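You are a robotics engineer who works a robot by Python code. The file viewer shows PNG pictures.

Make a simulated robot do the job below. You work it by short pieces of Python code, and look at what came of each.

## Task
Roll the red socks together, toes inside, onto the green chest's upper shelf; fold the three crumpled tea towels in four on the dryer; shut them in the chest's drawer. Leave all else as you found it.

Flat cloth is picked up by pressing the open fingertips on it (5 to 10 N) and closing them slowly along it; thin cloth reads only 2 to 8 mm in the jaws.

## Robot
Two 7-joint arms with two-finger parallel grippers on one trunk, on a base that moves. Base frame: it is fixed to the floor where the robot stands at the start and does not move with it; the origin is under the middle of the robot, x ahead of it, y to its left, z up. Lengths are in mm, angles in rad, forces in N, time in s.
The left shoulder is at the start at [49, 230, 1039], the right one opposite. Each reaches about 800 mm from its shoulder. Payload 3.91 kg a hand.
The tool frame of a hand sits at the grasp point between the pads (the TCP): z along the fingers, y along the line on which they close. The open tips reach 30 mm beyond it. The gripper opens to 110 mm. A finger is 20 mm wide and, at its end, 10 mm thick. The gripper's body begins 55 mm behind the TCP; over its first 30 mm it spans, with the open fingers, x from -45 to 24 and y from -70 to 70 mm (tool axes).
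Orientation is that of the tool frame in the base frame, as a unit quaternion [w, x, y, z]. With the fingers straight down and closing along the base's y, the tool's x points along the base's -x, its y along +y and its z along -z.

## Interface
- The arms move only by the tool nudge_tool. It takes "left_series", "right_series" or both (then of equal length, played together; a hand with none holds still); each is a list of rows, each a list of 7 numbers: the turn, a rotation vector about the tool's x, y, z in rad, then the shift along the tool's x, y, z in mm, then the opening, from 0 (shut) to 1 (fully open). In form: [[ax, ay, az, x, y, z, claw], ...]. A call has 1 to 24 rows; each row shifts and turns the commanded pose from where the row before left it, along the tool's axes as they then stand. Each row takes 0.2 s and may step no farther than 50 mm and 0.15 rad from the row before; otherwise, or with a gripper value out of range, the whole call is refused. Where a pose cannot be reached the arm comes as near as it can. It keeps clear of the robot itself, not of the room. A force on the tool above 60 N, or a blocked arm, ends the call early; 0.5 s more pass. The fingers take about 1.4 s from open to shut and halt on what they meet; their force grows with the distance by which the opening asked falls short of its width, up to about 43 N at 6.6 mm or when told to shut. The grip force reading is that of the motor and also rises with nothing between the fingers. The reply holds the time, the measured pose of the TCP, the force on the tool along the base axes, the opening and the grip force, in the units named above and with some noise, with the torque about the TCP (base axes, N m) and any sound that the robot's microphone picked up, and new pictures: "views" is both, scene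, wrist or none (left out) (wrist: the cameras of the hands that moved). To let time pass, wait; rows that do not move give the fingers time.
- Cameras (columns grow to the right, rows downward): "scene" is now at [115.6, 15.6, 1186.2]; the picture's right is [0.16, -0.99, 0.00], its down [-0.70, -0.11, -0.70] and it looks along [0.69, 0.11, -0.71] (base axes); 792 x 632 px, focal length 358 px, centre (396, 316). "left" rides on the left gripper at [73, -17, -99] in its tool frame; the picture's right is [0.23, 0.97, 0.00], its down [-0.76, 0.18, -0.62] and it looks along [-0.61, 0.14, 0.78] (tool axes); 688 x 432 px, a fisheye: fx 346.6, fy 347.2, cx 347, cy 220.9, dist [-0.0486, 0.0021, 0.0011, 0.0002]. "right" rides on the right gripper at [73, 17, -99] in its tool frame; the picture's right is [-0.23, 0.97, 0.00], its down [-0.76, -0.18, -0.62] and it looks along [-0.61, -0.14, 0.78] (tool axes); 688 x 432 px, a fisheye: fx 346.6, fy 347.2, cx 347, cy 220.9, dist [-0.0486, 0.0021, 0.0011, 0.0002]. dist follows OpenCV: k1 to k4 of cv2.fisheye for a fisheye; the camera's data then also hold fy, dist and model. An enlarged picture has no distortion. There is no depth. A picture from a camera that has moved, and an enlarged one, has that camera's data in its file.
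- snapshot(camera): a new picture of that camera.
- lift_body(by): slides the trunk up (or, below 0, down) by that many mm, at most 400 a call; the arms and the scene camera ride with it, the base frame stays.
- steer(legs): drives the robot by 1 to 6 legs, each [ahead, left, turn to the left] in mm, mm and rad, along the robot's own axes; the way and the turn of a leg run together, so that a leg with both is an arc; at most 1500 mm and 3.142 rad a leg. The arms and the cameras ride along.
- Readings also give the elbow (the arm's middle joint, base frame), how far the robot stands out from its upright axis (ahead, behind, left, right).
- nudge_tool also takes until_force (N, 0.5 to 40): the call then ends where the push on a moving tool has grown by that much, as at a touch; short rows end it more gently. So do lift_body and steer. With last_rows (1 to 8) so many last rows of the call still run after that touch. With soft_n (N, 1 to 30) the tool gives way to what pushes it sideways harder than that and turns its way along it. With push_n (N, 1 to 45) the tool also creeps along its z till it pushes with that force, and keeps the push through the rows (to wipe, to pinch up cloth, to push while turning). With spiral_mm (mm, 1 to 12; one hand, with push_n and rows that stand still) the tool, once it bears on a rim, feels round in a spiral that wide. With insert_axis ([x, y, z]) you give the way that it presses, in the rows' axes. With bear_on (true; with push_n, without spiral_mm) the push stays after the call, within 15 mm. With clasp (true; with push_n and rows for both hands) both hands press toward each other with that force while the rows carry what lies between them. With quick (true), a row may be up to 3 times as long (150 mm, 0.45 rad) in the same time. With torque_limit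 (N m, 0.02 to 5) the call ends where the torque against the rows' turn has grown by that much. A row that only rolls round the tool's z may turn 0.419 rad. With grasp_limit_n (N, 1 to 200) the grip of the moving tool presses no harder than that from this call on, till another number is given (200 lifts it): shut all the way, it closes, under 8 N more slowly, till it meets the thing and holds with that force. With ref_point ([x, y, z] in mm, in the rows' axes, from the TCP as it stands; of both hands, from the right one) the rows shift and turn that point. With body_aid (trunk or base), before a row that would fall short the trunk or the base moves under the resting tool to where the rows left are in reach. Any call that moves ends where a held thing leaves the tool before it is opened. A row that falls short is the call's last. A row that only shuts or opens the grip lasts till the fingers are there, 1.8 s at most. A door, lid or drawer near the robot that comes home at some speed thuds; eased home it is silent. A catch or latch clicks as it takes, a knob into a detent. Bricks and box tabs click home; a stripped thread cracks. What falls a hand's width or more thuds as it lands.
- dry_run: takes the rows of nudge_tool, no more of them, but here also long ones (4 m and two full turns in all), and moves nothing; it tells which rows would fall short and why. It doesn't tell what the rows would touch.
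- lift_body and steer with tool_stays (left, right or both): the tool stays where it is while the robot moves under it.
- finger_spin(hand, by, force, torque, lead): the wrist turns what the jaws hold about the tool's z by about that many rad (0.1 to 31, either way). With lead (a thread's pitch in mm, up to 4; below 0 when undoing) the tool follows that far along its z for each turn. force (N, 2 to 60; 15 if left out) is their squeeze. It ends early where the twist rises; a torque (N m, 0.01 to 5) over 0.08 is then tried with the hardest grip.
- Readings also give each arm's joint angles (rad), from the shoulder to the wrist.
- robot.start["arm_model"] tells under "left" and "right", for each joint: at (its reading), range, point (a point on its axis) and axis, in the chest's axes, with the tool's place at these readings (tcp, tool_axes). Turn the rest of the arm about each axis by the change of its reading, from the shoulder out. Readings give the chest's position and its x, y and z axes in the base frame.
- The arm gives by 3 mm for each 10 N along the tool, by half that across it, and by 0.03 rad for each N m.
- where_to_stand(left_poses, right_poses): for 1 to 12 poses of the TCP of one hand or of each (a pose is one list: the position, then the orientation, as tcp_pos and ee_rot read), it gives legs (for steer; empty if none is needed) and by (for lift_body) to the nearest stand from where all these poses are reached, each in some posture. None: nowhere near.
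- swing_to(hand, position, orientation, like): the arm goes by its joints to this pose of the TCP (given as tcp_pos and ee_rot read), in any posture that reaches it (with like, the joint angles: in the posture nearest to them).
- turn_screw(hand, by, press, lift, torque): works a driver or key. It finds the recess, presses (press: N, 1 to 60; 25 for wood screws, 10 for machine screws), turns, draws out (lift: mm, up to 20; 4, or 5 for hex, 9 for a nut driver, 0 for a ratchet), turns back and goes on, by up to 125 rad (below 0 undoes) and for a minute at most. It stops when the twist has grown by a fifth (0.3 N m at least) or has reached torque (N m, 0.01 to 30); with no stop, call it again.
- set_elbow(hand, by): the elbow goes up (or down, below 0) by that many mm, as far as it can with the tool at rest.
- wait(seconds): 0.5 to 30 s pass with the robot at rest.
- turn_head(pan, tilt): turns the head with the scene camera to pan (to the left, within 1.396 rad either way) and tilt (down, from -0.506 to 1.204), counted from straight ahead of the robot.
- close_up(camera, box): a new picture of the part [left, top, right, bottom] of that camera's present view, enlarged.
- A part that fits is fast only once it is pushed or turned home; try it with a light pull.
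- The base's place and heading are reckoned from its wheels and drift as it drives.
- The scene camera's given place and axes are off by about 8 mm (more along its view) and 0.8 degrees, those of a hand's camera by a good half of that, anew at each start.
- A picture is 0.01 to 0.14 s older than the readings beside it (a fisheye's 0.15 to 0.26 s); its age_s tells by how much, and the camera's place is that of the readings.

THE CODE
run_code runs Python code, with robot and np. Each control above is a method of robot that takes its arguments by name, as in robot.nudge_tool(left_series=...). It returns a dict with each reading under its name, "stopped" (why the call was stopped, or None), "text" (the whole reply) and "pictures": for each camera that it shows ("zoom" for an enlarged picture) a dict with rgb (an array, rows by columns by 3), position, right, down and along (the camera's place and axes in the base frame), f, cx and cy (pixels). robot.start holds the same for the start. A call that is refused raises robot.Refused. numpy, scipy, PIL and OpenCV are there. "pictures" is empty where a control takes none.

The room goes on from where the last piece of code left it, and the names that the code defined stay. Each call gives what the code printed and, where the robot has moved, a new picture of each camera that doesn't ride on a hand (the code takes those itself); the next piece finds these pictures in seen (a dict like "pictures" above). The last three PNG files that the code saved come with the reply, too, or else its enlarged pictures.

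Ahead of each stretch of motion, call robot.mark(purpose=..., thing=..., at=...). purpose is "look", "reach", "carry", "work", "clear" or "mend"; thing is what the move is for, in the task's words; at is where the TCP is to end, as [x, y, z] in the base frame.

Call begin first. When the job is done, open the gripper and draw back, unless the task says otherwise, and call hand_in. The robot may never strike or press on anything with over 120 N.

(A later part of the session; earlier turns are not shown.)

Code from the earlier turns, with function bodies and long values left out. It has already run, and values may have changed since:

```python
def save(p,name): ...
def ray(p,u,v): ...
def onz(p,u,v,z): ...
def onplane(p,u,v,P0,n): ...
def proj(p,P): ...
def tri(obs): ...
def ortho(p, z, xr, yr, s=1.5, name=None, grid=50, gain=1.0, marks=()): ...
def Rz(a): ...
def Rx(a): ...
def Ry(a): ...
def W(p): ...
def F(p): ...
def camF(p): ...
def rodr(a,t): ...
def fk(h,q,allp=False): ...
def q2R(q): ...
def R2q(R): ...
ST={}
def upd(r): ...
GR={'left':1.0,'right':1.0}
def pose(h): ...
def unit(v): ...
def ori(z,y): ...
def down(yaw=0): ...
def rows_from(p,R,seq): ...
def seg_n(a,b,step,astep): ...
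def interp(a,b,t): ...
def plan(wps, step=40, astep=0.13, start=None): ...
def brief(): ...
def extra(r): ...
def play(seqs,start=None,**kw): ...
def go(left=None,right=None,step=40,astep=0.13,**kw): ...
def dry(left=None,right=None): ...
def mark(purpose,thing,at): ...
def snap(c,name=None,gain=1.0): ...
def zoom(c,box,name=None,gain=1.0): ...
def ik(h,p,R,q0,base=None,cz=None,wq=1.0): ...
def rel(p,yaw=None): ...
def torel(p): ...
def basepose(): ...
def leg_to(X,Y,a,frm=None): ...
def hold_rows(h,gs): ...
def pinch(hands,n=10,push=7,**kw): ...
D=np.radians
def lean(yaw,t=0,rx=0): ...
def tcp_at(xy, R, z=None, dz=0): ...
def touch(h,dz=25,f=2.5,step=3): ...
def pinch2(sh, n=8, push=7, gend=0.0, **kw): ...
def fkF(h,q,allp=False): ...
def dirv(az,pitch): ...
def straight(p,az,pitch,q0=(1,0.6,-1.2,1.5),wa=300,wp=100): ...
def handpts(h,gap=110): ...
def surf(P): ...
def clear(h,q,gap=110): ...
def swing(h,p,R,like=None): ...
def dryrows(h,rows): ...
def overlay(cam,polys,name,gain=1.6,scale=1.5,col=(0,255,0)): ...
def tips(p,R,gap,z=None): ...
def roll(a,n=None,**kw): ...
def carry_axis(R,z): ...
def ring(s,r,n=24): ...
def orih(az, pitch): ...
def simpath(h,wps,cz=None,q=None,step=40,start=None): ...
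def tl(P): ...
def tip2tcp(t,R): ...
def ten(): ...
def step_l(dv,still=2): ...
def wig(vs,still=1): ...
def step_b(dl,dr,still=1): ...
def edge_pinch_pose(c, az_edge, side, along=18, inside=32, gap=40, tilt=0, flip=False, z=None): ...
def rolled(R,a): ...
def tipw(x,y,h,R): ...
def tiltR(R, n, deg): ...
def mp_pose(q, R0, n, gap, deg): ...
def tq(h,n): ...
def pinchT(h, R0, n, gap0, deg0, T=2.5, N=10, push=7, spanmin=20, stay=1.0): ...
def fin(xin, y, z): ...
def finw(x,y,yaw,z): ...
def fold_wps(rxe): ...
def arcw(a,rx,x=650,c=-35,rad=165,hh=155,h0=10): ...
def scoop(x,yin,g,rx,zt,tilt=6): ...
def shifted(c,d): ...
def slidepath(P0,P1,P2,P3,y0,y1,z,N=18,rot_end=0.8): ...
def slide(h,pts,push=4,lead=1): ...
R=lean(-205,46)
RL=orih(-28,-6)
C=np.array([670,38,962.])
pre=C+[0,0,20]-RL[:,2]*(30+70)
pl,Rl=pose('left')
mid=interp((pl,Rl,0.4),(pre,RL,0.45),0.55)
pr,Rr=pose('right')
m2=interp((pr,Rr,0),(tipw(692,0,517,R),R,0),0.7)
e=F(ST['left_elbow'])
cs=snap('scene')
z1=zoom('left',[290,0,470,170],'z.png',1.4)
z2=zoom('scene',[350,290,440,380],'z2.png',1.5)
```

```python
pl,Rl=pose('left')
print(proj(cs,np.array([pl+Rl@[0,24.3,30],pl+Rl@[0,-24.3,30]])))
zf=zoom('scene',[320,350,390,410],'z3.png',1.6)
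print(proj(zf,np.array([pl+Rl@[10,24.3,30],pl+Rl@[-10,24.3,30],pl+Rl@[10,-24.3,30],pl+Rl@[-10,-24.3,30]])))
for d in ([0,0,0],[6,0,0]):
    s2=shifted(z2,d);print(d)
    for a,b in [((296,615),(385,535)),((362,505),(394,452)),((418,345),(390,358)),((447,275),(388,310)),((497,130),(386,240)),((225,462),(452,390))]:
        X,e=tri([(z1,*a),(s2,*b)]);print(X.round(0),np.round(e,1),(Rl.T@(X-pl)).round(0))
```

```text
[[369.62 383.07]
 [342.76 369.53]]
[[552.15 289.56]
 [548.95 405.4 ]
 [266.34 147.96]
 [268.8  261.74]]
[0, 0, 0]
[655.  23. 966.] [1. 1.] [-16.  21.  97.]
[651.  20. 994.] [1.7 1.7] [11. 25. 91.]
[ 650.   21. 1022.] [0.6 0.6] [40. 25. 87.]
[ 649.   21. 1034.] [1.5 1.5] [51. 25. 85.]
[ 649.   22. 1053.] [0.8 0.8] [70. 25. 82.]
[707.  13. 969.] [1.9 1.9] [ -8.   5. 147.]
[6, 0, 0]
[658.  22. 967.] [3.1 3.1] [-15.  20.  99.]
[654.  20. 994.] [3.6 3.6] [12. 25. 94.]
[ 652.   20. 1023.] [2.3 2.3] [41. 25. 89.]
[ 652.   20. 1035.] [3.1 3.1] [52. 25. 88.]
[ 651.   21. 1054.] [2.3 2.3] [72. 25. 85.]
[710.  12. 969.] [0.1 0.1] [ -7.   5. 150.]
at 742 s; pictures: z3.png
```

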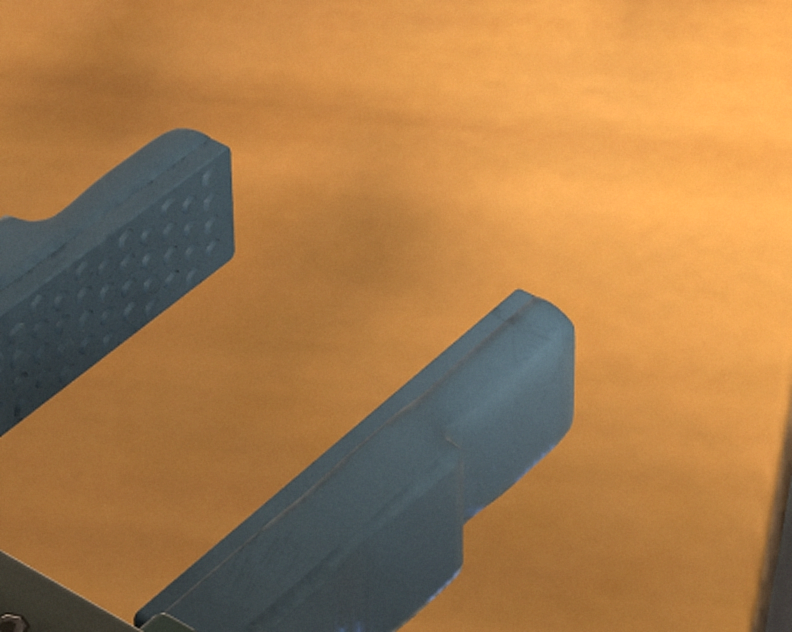

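```python
s2=shifted(z2,[0,-4.6,0]);P=[]
for a,b in [((296,615),(385,535)),((362,505),(394,452)),((418,345),(390,358)),((497,130),(386,240)),((225,462),(452,390))]:
    X,e=tri([(z1,*a),(s2,*b)]);P.append(X);print(X.round(0),np.round(e,1),(Rl.T@(X-pl)).round(0))
RL=orih(-22,0)
hem=P[0]+(P[1]-P[0])*0.45   # 13 mm above the corner
tip=hem+np.array([np.cos(D(-12)),np.sin(D(-12)),0])*26+[0,0,1]
pg=tip-RL[:,2]*30;print(pg)
dry(left=[(pg-RL[:,2]*40,RL),(pg,RL)])
```

```text
[660.  19. 962.] [0.7 0.7] [-19.  22. 103.]
[655.  16. 990.] [1.2 1.2] [ 9. 27. 97.]
[ 653.   17. 1020.] [0.2 0.2] [38. 27. 92.]
[ 652.   18. 1052.] [0.2 0.2] [70. 27. 87.]
[713.   9. 965.] [2.7 2.7] [-11.   6. 154.]
[655.56  23.53 975.81]
left hand would fall short: row 1, 2 (row 1: the arm would meet the robot's body; short by 9.0 mm and 0.017 rad; another posture of the arm reaches the last pose; with body_aid the robot looks for a place from which the rows are in reach)
at 742 s; pictures: scene
```

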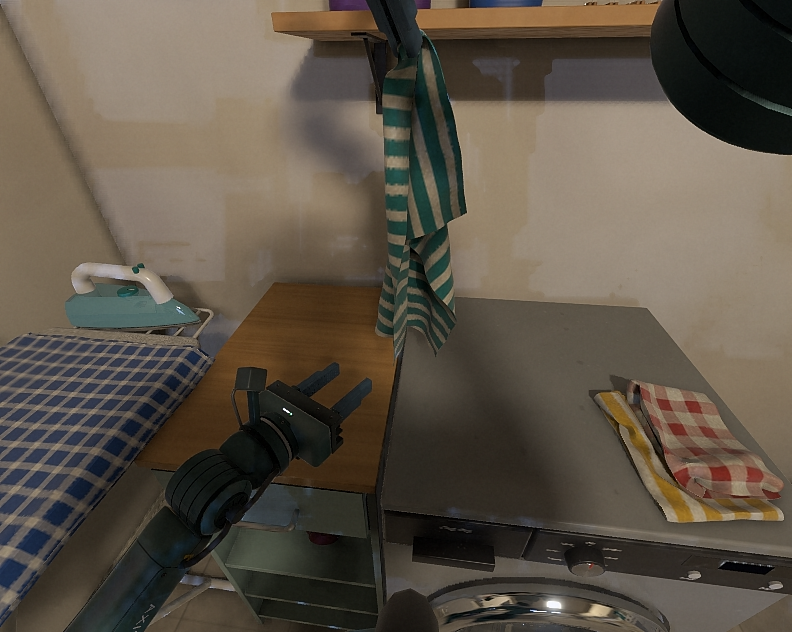

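```python
RL=orih(-30,-3)
tip=hem+np.array([np.cos(D(-16)),np.sin(D(-16)),0])*27+[0,-2,1]
pg=tip-RL[:,2]*30;print(pg)
w=[(pg-RL[:,2]*42,RL,0.42),(pg,RL,0.38)]
r=dry(left=w)
if r['text'].startswith('every'):
    mark('reach','teal tea towel',pg)
    go(left=w,step=18)
    cl=snap('left','l.png',1.3);zf=zoom('scene',[350,305,440,395],'z3.png',1.6);brief()
```

```text
[657.95  23.24 977.38]
every row is in reach
  > left joints allow a turn about the tool's z of: [2.967, -0.175]
  > stops so far: 2
left p [658.41  23.02 978.1 ] z [0.86, -0.5, -0.05] y [-0.5, -0.86, -0.0] F [-0.2  1.5  0.1] gap 42.9 gf 0.1 q [0.1, 0.05, -0.3, 1.91, -2.65, 0.5, -0.37]
right p [ 672.46    9.6  1389.6 ] z [0.65, -0.3, -0.7] y [-0.42, -0.91, -0.0] F [-0.84  0.81  0.4 ] gap 4.1 gf 42.7 q [2.3, -0.3, -1.58, 0.57, -1.78, 1.78, 1.16]
t 744.2 base [125.85 -26.09] -0.006 chest z 1190.4 stopped None
at 744 s; pictures: scene, l.png, z3.png
```

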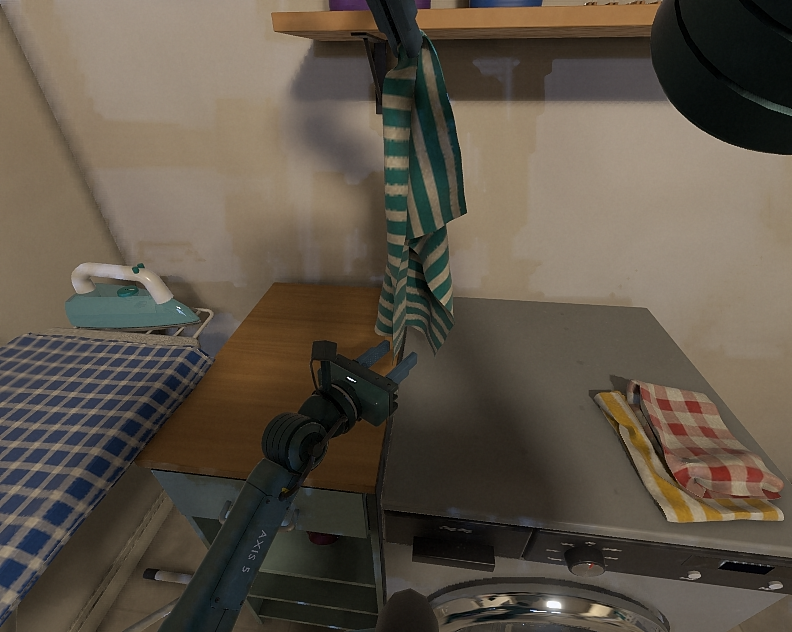

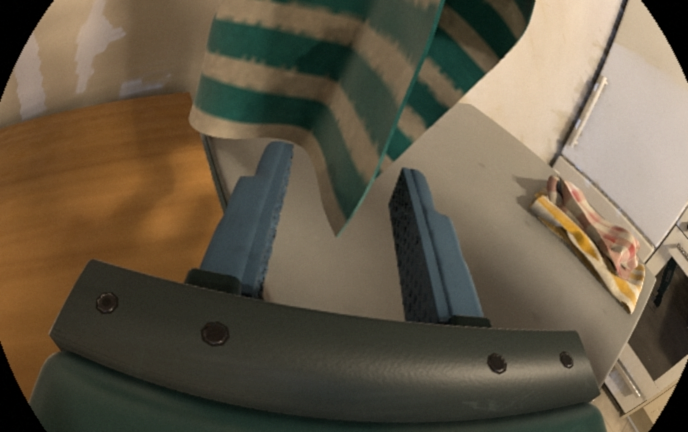

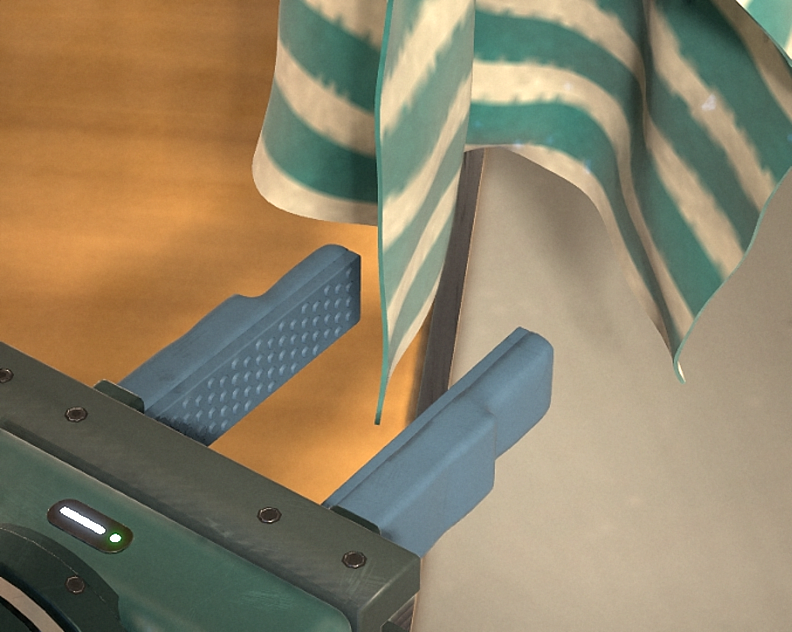

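```python
pl,Rl=pose('left');s2=shifted(zf,[0,-4.6,0])
print(proj(s2,np.array([pl+Rl@[10,21.4,30],pl+Rl@[10,-21.4,30]])))
for a,b in [((337,237),(378,423)),((378,170),(383,335))]:
    X,e=tri([(cl,*a),(s2,*b)]);print(X.round(0),np.round(e,1),(Rl.T@(X-pl)).round(0))
```

```text
[[524.76 317.17]
 [369.05 245.73]]
[663.  21. 961.] [0.7 0.7] [-17.  -1.   6.]
[655.  19. 997.] [1.1 1.1] [19.  5. -2.]
at 744 s; pictures: none, as the robot has not moved
```

```python
mark('work','teal tea towel',pl)
r=upd(robot.nudge_tool(left_series=hold_rows('left',[0.25,0.12,0.0,0.0])));GR['left']=0.0
print(ST['left_finger_gap'],ST['left_grip_force'])
def RRt(az,el,roll):
    # right hand: fingers toward azimuth az, el below level; roll 0: tool x toward +X side (level), 90: tool x downward
    z=np.array([np.cos(D(az))*np.cos(D(el)),np.sin(D(az))*np.cos(D(el)),-np.sin(D(el))])
    x0=np.array([np.sin(D(az)),-np.cos(D(az)),0]);xd=np.cross(z,x0);xd=xd if xd[2]<0 else -xd
    x=x0*np.cos(D(roll))+xd*np.sin(D(roll));return np.stack([x,np.cross(z,x),z],1)
print(RRt(90,45,0).round(2),lean(-180,0,45).round(2))
pl,Rl=pose('left');pr,Rr=pose('right')
Lt0=pl+Rl@[0,0,30];Rt0=pr+Rr@[0,0,30];print(Lt0,Rt0)
RLe=lean(105,22);RRe=RRt(68,38,45)
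wl=[];wr=[]
for t,Lt,Rt in [(0.15,(684,35,1010),(692,-40,1355)),(0.4,(690,65,1075),(695,-135,1335)),(0.7,(705,90,1130),(705,-215,1265)),(1.0,(725,105,1160),(725,-255,1160))]:
    a=interp((pl,Rl,0),(pl,RLe,0),t)[1];b=interp((pr,Rr,0),(pr,RRe,0),min(1,t*1.1))[1]
    wl.append((np.array(Lt)-a@[0,0,30],a,0));wr.append((np.array(Rt)-b@[0,0,30],b,0));print(np.linalg.norm(np.array(Lt)-Rt))
dry(left=wl,right=wr)
for h,w in(('left',wl),('right',wr)):
    for x in simpath(h,w,step=200)[::3]: print(h,x[0].round(),x[1].round(2),round(x[2],1),x[4].round())
snap('left','l.png',1.3)
```

```text
2.0 42.7
[[ 1.   -0.    0.  ]
 [-0.   -0.71  0.71]
 [ 0.   -0.71 -0.71]] [[ 1.    0.   -0.  ]
 [ 0.   -0.71  0.71]
 [ 0.   -0.71 -0.71]]
[684.54   7.51 975.98] [ 691.99    0.61 1368.74]
353.1486938953619
328.06249404648497
333.54160160315837
360.0
every row is in reach
left [659.  37. 997.] [ 0.16  0.1  -0.28  1.97 -2.62  0.69 -0.34] 0.0 [246. 228. 889.]
left [ 667.   73. 1065.] [ 0.49  0.29 -0.24  2.   -2.38  1.22 -0.28] 0.0 [336. 284. 937.]
left [ 682.   95. 1121.] [ 0.85  0.35 -0.28  1.8  -2.15  1.6  -0.33] 0.0 [ 412.  302. 1013.]
left [ 701.  109. 1161.] [ 1.17  0.32 -0.37  1.46 -2.04  1.86 -0.48] 0.0 [ 458.  292. 1093.]
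left [ 722.  116. 1188.] [ 1.5   0.28 -0.63  1.   -1.93  1.98 -0.7 ] 0.0 [ 480.  274. 1185.]
right [ 673.   -5. 1386.] [ 2.29 -0.21 -1.54  0.68 -1.75  1.79  1.24] 0.0 [ 401. -175. 1387.]
right [ 676.  -61. 1375.] [ 2.23  0.05 -1.44  0.9  -1.65  1.78  1.42] 0.0 [ 420. -254. 1381.]
right [ 681. -139. 1361.] [ 2.13  0.33 -1.33  1.05 -1.52  1.75  1.53] 0.0 [ 426. -341. 1353.]
right [ 690. -194. 1318.] [ 1.97  0.56 -1.24  1.18 -1.39  1.64  1.62] 0.0 [ 422. -408. 1302.]
right [ 702. -246. 1252.] [ 1.74  0.77 -1.16  1.25 -1.23  1.48  1.62] 0.0 [ 404. -460. 1238.]
at 746 s; pictures: scene, l.png
```

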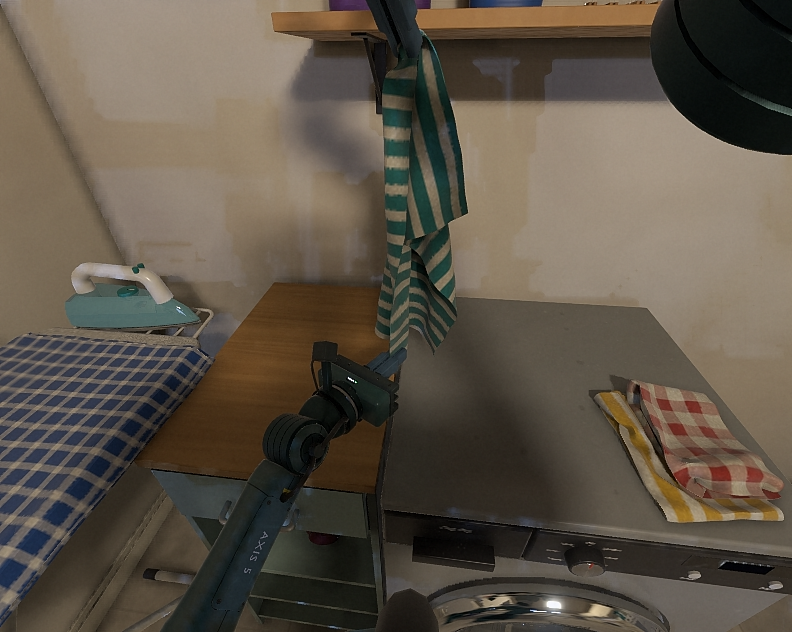

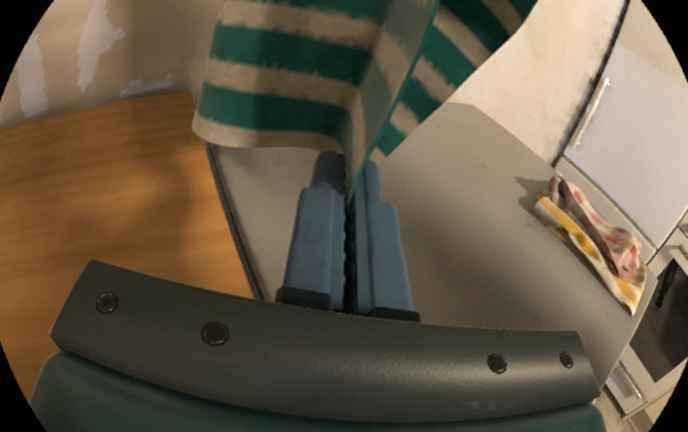

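```python
RLe=lean(112,28);wl=[];wr=[]
for t,Lt,Rt in [(0.15,(684,35,1010),(692,-40,1355)),(0.4,(690,65,1075),(695,-140,1335)),(0.7,(705,90,1130),(705,-220,1265)),(1.0,(720,105,1155),(720,-258,1155))]:
    a=interp((pl,Rl,0),(pl,RLe,0),t)[1];b=interp((pr,Rr,0),(pr,RRe,0),min(1,t*1.1))[1]
    wl.append((np.array(Lt)-a@[0,0,30],a,0));wr.append((np.array(Rt)-b@[0,0,30],b,0))
r=dry(left=wl,right=wr)
if r['text'].startswith('every'):
    mark('work','teal tea towel',wl[-1][0])
    go(left=wl,right=wr,step=30,astep=0.12)
    brief();snap('left','l.png',1.3);snap('right','r.png',1.3)
```

```text
every row is in reach
  > left joints allow a turn about the tool's z of: [2.443, -3.491]
  > right joints allow a turn about the tool's z of: [1.571, -4.538]
  > stops so far: 2
left p [ 715.06  117.93 1182.3 ] z [0.18, -0.43, -0.89] y [-0.93, -0.37, -0.0] F [ 0.46 -0.19 -0.5 ] gap 2.0 gf 42.8 q [1.46, 0.41, -0.72, 1.18, -1.78, 1.83, -0.51]
right p [ 711.79 -279.89 1173.3 ] z [0.29, 0.73, -0.62] y [-0.82, -0.14, -0.55] F [1.18 0.21 0.4 ] gap 3.8 gf 42.8 q [1.49, 0.88, -1.09, 1.24, -1.09, 1.34, 1.53]
t 750.6 base [125.85 -26.09] -0.006 chest z 1190.7 stopped None
at 751 s; pictures: scene, l.png, r.png
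```

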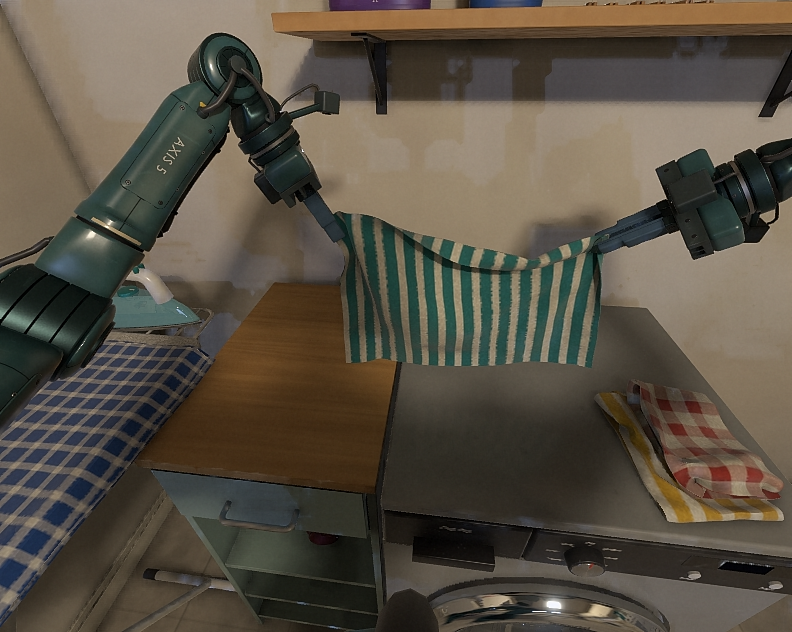

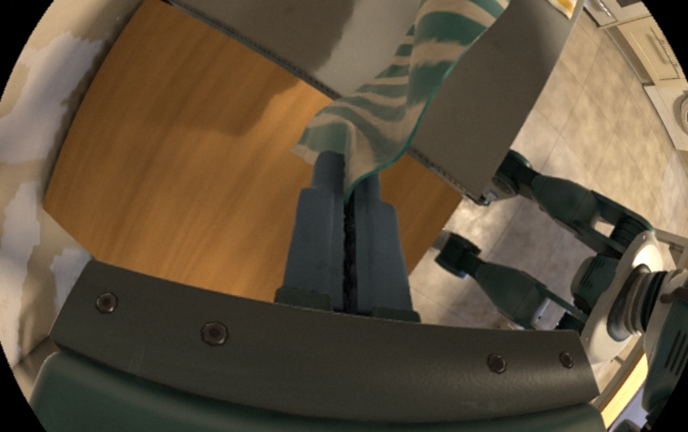

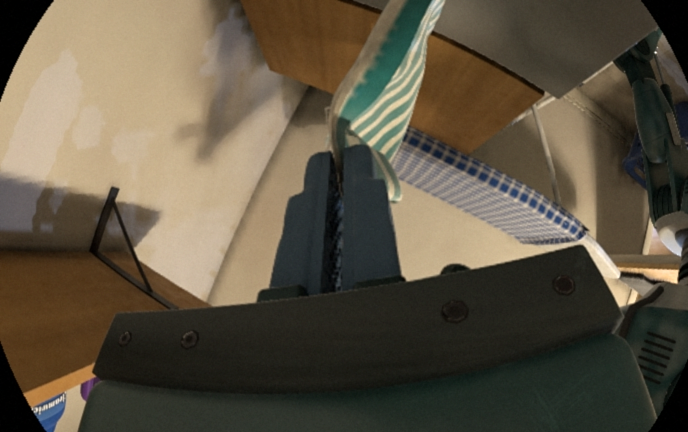

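```python
pl,Rl=pose('left');pr,Rr=pose('right')
go(left=[(pl+[0,24,0],None,0)],right=[(pr+[0,-12,0],None,0)],step=10)
brief();cs=snap('scene');z1=zoom('scene',[290,170,650,400],'z.png',1.4);z2=zoom('scene',[560,200,660,280],'z2.png',1.5)
for u,v in[(343,362),(598,366),(470,366)]: print(onplane(cs,u,v,np.array([720,0,0.]),np.array([1,0,0.])).round())
```

```text
> left joints allow a turn about the tool's z of: [2.443, -3.491]
  > right joints allow a turn about the tool's z of: [1.571, -4.538]
  > stops so far: 2
left p [ 714.88  140.97 1181.3 ] z [0.17, -0.43, -0.89] y [-0.93, -0.37, 0.0] F [ 0.61 -1.91 -0.3 ] gap 2.0 gf 42.7 q [1.48, 0.48, -0.77, 1.17, -1.71, 1.81, -0.54]
right p [ 711.56 -291.03 1173.2 ] z [0.29, 0.74, -0.61] y [-0.82, -0.14, -0.56] F [1.02 1.62 0.6 ] gap 3.8 gf 43.1 q [1.49, 0.88, -1.08, 1.22, -1.08, 1.35, 1.5]
t 755.3 base [125.85 -26.09] -0.006 chest z 1190.3 stopped None
[720. 122. 908.]
[ 720. -315.  937.]
[ 720. -105.  918.]
at 756 s; pictures: scene, z.png, z2.png
```

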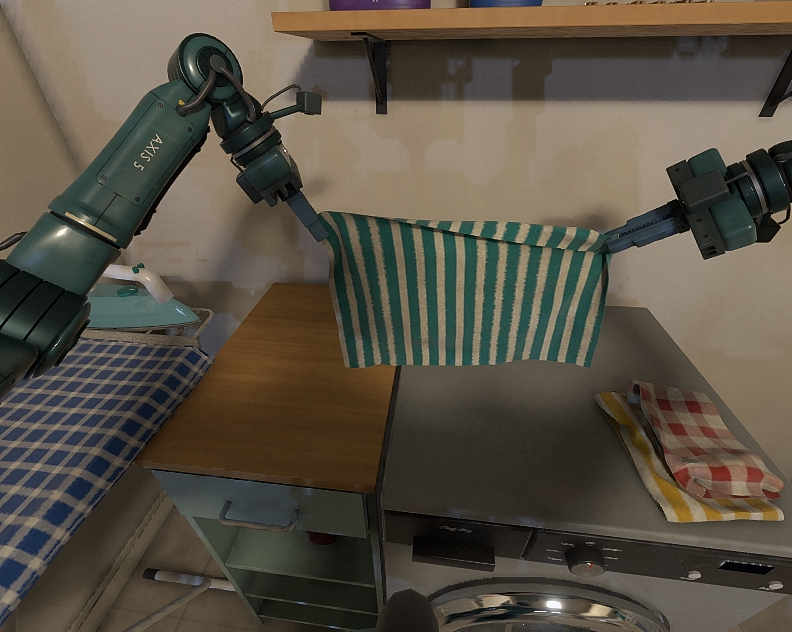

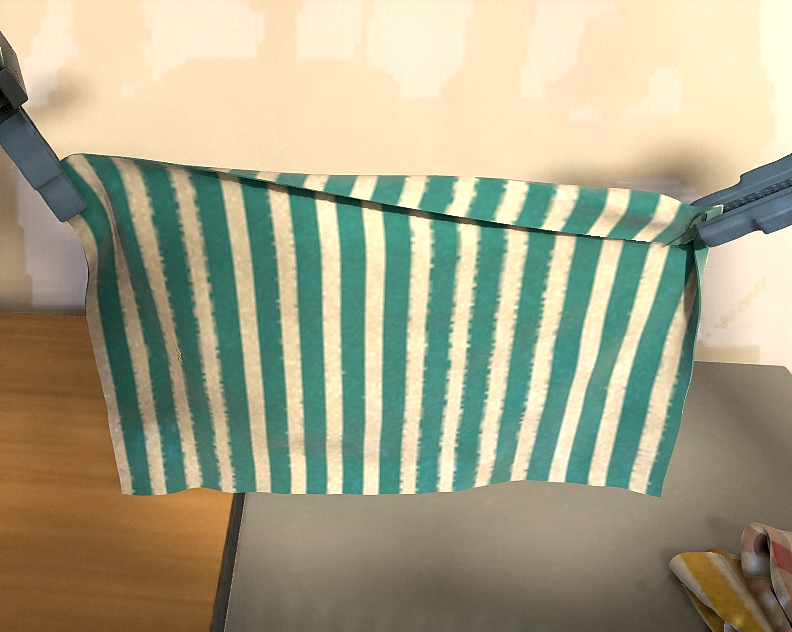

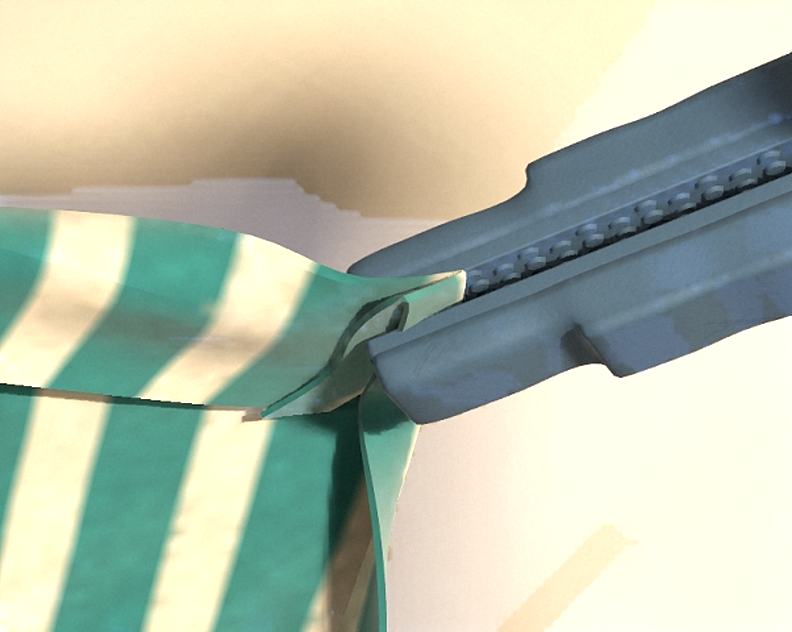

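```python
YL,YR=132,-262
def pairw(X,h,rxl,roll,az=72,el=42,yawl=104,tl=26,hl=0,hr=0,g=0,dy=0):
    a=lean(yawl,tl,rxl);b=RRt(az,el,roll)
    return (tipw(X,YL-dy,h+hl,a),a,g),(tipw(X,YR+dy,h+hr,b),b,g)
lay=[pairw(620,295,0,55),pairw(545,278,-3,62),pairw(530,262,-5,68),pairw(565,232,-8,75),pairw(645,196,-14,85),pairw(712,148,-18,92,el=45),pairw(742,108,-18,92,el=48)]
back=[pairw(700,108,-2,65,el=50,az=76),pairw(650,92,15,38,el=54,az=80,yawl=100,tl=22),pairw(612,62,28,18,el=57,az=84,yawl=97,tl=20),pairw(590,34,35,6,el=60,az=86,yawl=95,tl=18)]
A=lay+back
dry(left=[x[0] for x in A],right=[x[1] for x in A])
```

```text
every row is in reach
at 757 s; pictures: scene
```

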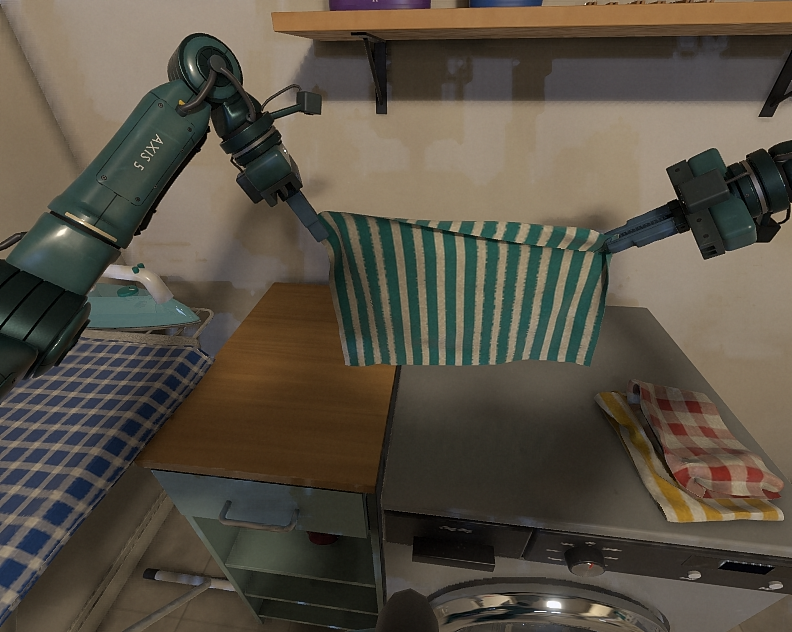

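```python
mark('work','teal tea towel',lay[-1][1][0])
go(left=[x[0] for x in lay[:2]],right=[x[1] for x in lay[:2]],step=25)
r=upd(robot.turn_head(pan=0.0,tilt=0.85))
brief();cs=snap('scene','s.png',1.2);snap('left','l.png',1.3);snap('right','r.png',1.3)
```

```text
> left joints allow a turn about the tool's z of: [2.793, -3.316]
  > right joints allow a turn about the tool's z of: [1.047, -5.061]
  > stops so far: 2
left p [ 543.41  145.31 1156.5 ] z [0.06, -0.44, -0.9] y [-0.97, -0.22, 0.04] F [ 0.67 -0.96 -0.4 ] gap 2.0 gf 43.1 q [1.36, 0.89, -0.84, 1.92, -1.31, 1.73, -0.26]
right p [ 537.95 -283.33 1150.6 ] z [0.23, 0.7, -0.68] y [-0.94, -0.03, -0.35] F [1.1  0.92 0.2 ] gap 3.8 gf 42.8 q [1.39, 1.39, -1.07, 1.98, -0.97, 1.21, 1.97]
t 759.8 base [125.85 -26.09] -0.006 chest z 1191.1 stopped None
at 761 s; pictures: scene, s.png, l.png, r.png
```

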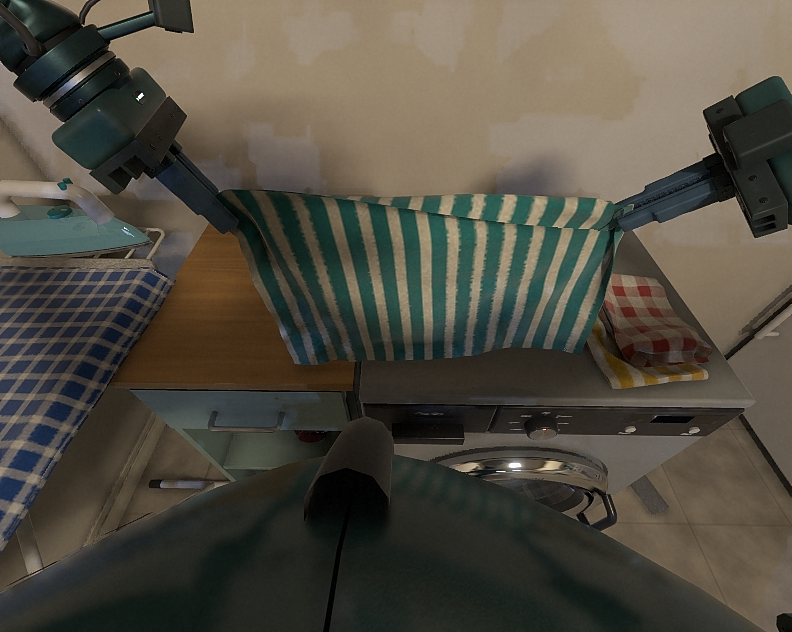

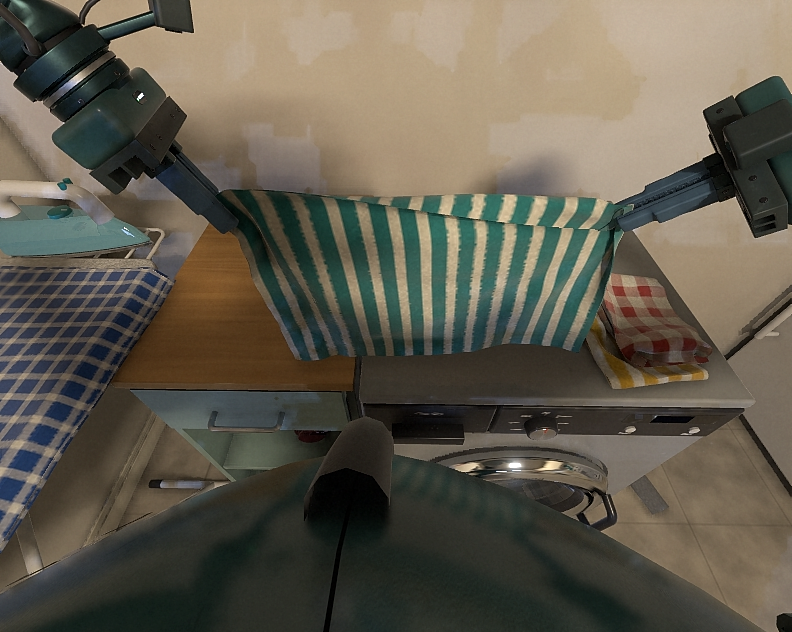

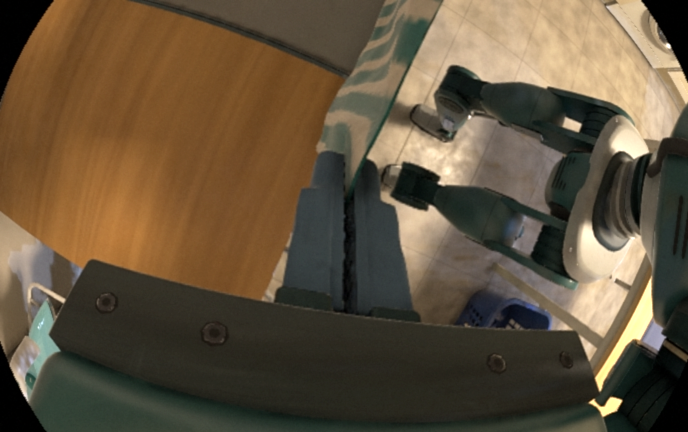

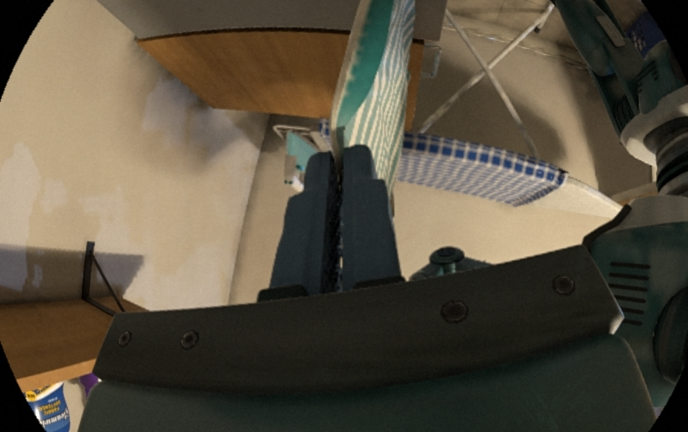

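```python
cs=snap('scene');z1=zoom('scene',[270,300,620,400],'z.png',1.6)
for u,v in[(300,361),(380,358),(460,354),(525,345),(578,351)]: print(onplane(cs,u,v,np.array([540,0,0.]),np.array([1,0,0.])).round(),onz(cs,u,v,851).round())
```

```text
[540. 112. 890.] [567. 124. 851.]
[540.  -7. 897.] [572.  -5. 851.]
[ 540. -123.  906.] [ 579. -136.  851.]
[ 540. -212.  927.] [ 596. -246.  851.]
[ 540. -293.  912.] [ 583. -331.  851.]
at 761 s; pictures: z.png
```

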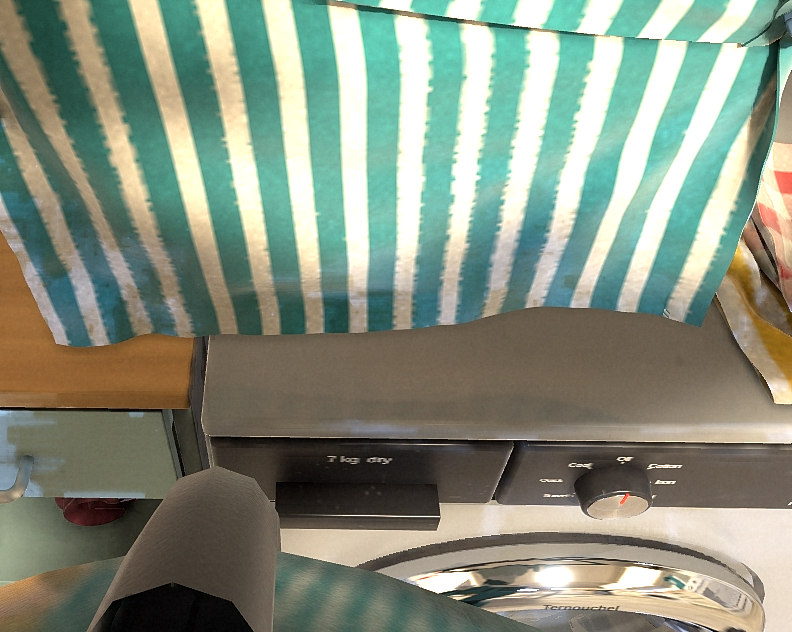

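```python
lay2=[pairw(522,258,-5,70),pairw(526,243,-6,72),pairw(555,224,-8,76),pairw(600,202,-11,80),pairw(655,175,-14,85),pairw(712,135,-18,90,el=45),pairw(738,100,-18,90,el=48)]
r=dry(left=[x[0] for x in lay2],right=[x[1] for x in lay2])
if r['text'].startswith('every'):
    go(left=[x[0] for x in lay2],right=[x[1] for x in lay2],step=18)
    brief();cs=snap('scene');ortho(cs,853,(480,820),(-380,200),1.6,'o.png',gain=1.6);snap('left','l.png',1.3);snap('right','r.png',1.3)
```

```text
every row is in reach
  > left joints allow a turn about the tool's z of: [1.745, -4.189]
  > right joints allow a turn about the tool's z of: [1.047, -5.061]
  > stops so far: 2
left p [744.24 146.16 977.1 ] z [-0.19, -0.48, -0.86] y [-0.96, -0.1, 0.27] F [ 1.03 -0.76 -0.4 ] gap 2.0 gf 43.1 q [1.41, 0.21, -1.09, 0.33, -1.52, 1.72, -1.27]
right p [ 732.15 -280.54  972.9 ] z [0.2, 0.64, -0.74] y [-0.95, 0.31, 0.0] F [1.33 0.46 0.7 ] gap 3.8 gf 43.0 q [1.29, 0.78, -1.31, 1.07, -1.12, 1.16, 2.0]
t 765.2 base [125.85 -26.09] -0.006 chest z 1190.5 stopped None
at 766 s; pictures: scene, o.png, l.png, r.png
```

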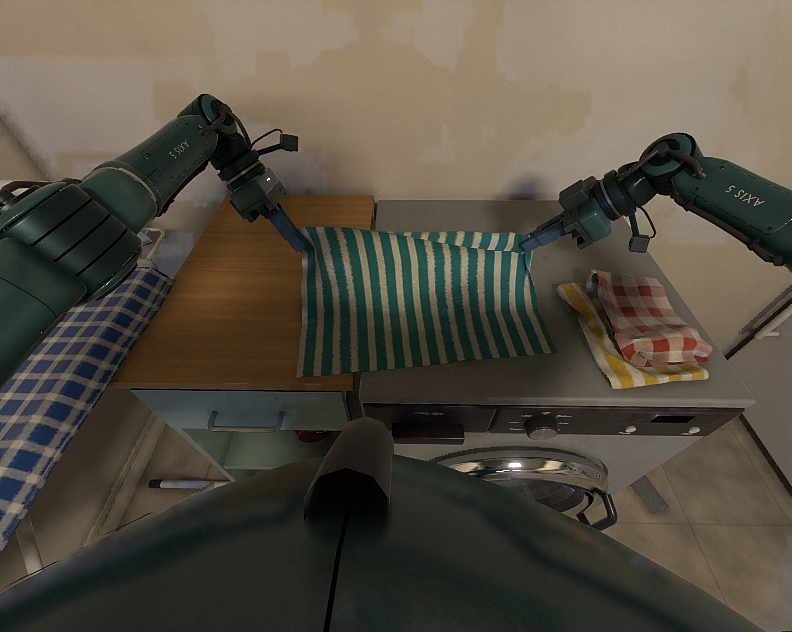

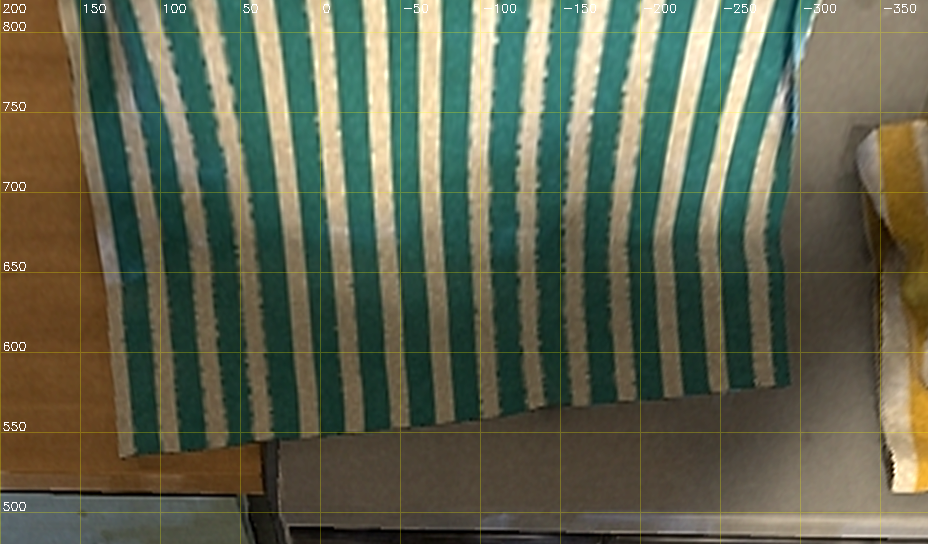

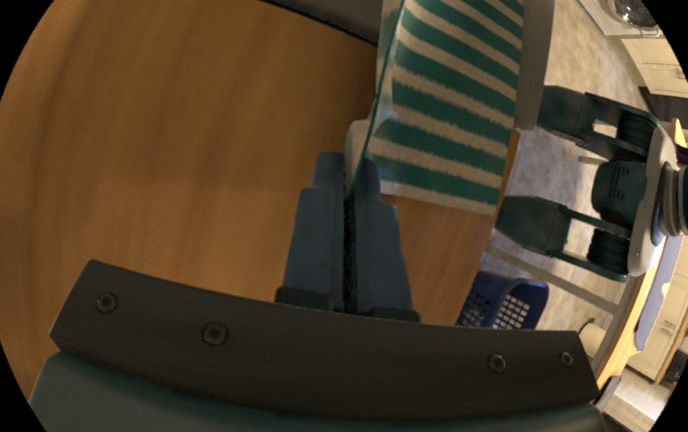

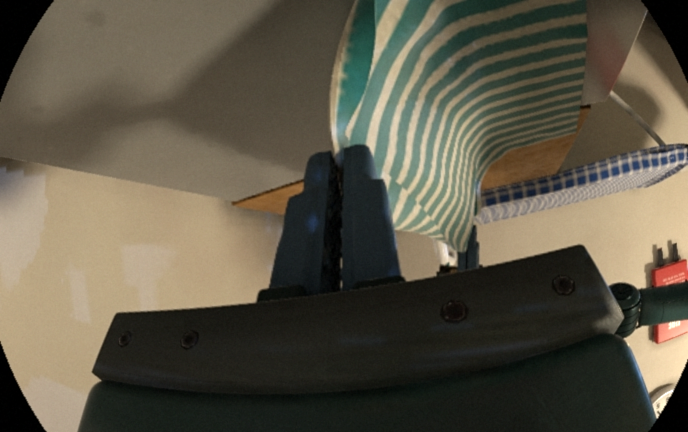

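```python
cl=snap('left');cr=snap('right')
print('left corner',onz(cl,496,214,851).round(),'hem',onz(cl,520,70,851).round(),'short',onz(cl,400,199,851).round())
print('right cam: left corner',onz(cr,581,129,851).round(),'hem',onz(cr,586,10,851).round())
print('scene',onz(cs,297,377,851).round(),onz(cs,556,352,851).round())
z1=zoom('scene',[470,205,570,285],'z.png',1.6)
```

```text
left corner [528. 127. 851.] hem [547. -26. 851.] short [645. 142. 851.]
right cam: left corner [525. 106. 851.] hem [ 567. -184.  851.]
scene [536. 124. 851.] [ 581. -294.  851.]
at 766 s; pictures: z.png
```

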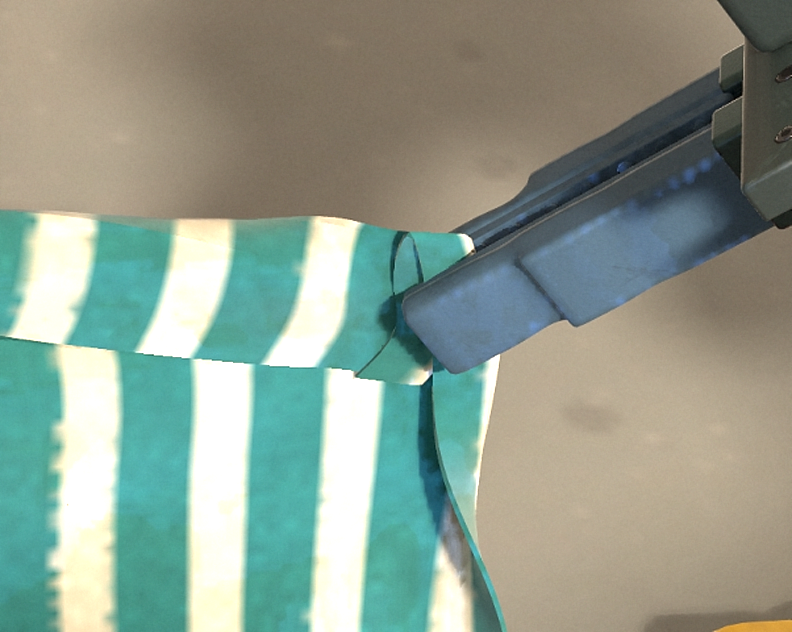

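```python
def pw(L,Rt,rxl,yawl,tl,az,el,roll,gl=0,gr=0):
    a=lean(yawl,tl,rxl);b=RRt(az,el,roll);return (tipw(*L,a),a,gl),(tipw(*Rt,b),b,gr)
back=[pw((692,128,102),(724,-263,102),-6,104,25,76,50,72),
      pw((642,122,99),(686,-268,97),10,102,22,82,53,50),
      pw((597,117,77),(643,-272,76),22,100,20,88,56,30),
      pw((568,114,48),(617,-275,50),31,98,18,93,58,14),
      pw((557,113,26),(607,-276,33),36,97,16,96,58,6)]
r=dry(left=[x[0] for x in back],right=[x[1] for x in back])
for h,i in(('left',0),('right',1)):
    p,R,_=back[-1][i];P=p+handpts(h,40)@R.T;print(h,P[np.argsort(P[:,2])[:7]].round().tolist())
if r['text'].startswith('every'):
    mark('work','teal tea towel',back[-1][1][0])
    go(left=[x[0] for x in back],right=[x[1] for x in back],step=16)
    brief();z1=zoom('scene',[270,250,600,410],'z.png',1.6);snap('left','l.png',1.3);snap('right','r.png',1.3)
```

```text
every row is in reach
left [[532.0, 115.0, 858.0], [535.0, 96.0, 864.0], [443.0, 150.0, 891.0], [579.0, 130.0, 892.0], [582.0, 111.0, 898.0], [452.0, 84.0, 910.0], [410.0, 158.0, 934.0]]
right [[617.0, -301.0, 869.0], [597.0, -302.0, 870.0], [617.0, -250.0, 900.0], [597.0, -251.0, 901.0], [635.0, -382.0, 918.0], [566.0, -383.0, 922.0], [698.0, -369.0, 960.0]]
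  > left joints allow a turn about the tool's z of: [3.84, -3.491]
  > right joints allow a turn about the tool's z of: [2.618, -3.316]
  > stops so far: 2
left p [538.35 117.45 902.8 ] z [0.61, -0.15, -0.78] y [-0.78, -0.26, -0.56] F [-0.34  0.12  0.3 ] gap 2.0 gf 43.2 q [0.81, 0.91, -1.3, 2.29, -2.75, 1.29, 0.04]
right p [ 607.97 -291.58  911.3 ] z [-0.05, 0.53, -0.85] y [-0.02, -0.85, -0.53] F [ 0.97  0.26 -0.4 ] gap 3.5 gf 43.1 q [1.09, 0.98, -1.25, 1.47, -1.27, 1.29, 0.35]
t 769.6 base [125.85 -26.09] -0.006 chest z 1190.5 stopped None
at 770 s; pictures: scene, z.png, l.png, r.png
```

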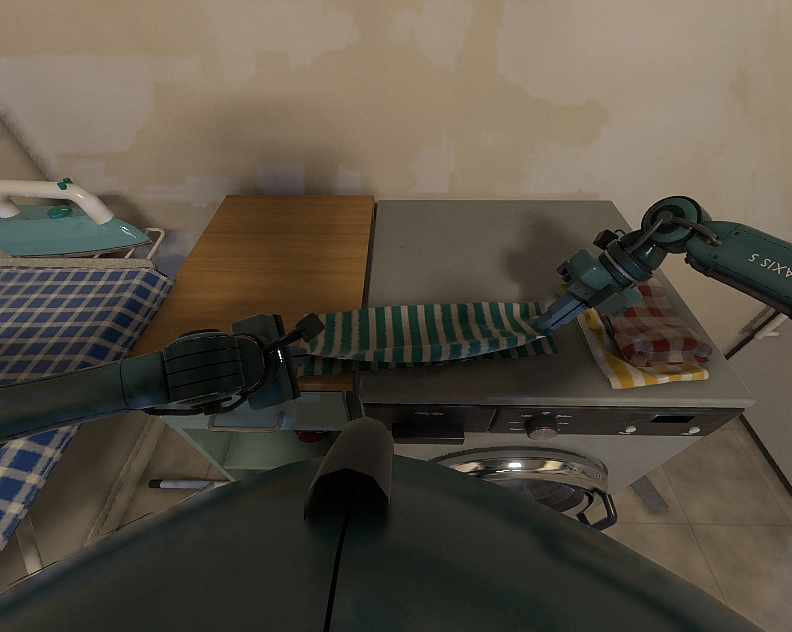

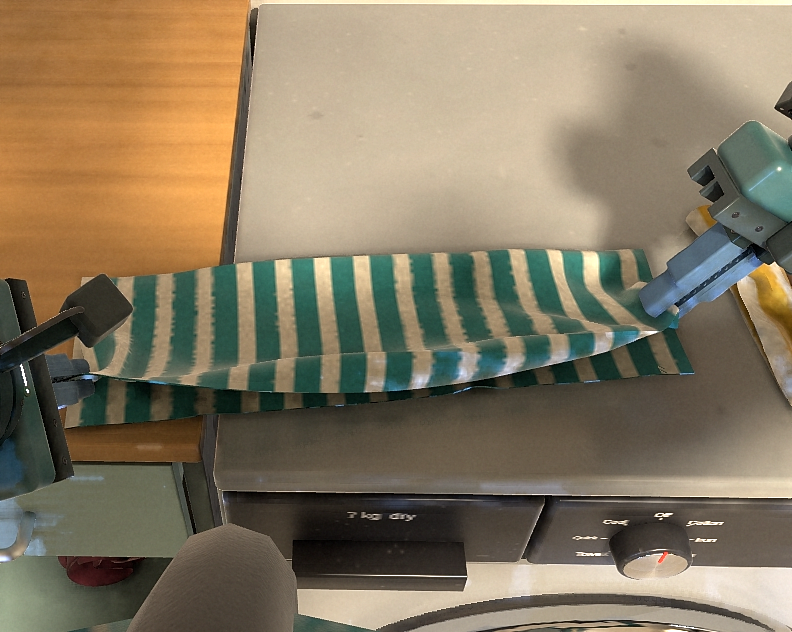

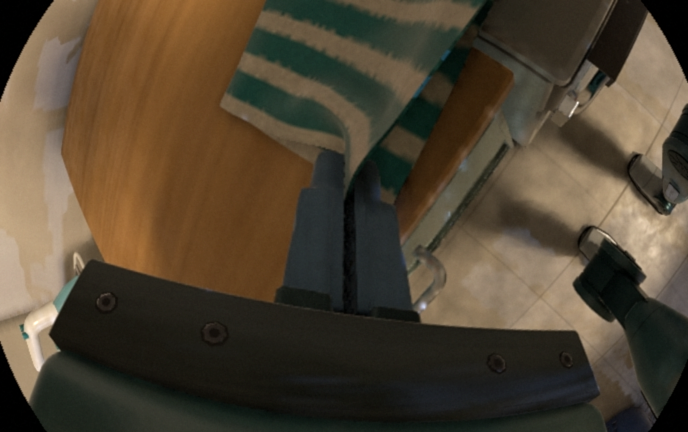

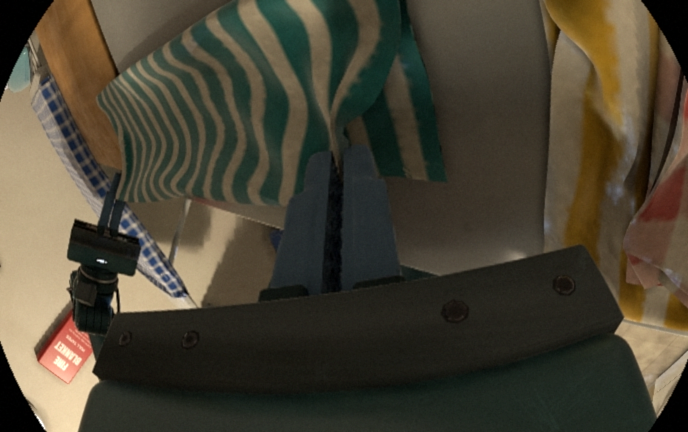

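```python
z1=zoom('scene',[495,285,575,365],'z.png',1.7);z2=zoom('right',[260,0,470,220],'z2.png',1.7)
cl=snap('left');cr=snap('right')
print('right lower corner',onz(cr,447,182,851).round(),'fold left',onz(cl,221,102,855).round())
```

```text
right lower corner [ 580. -306.  851.] fold left [675. 136. 855.]
at 770 s; pictures: z.png, z2.png
```

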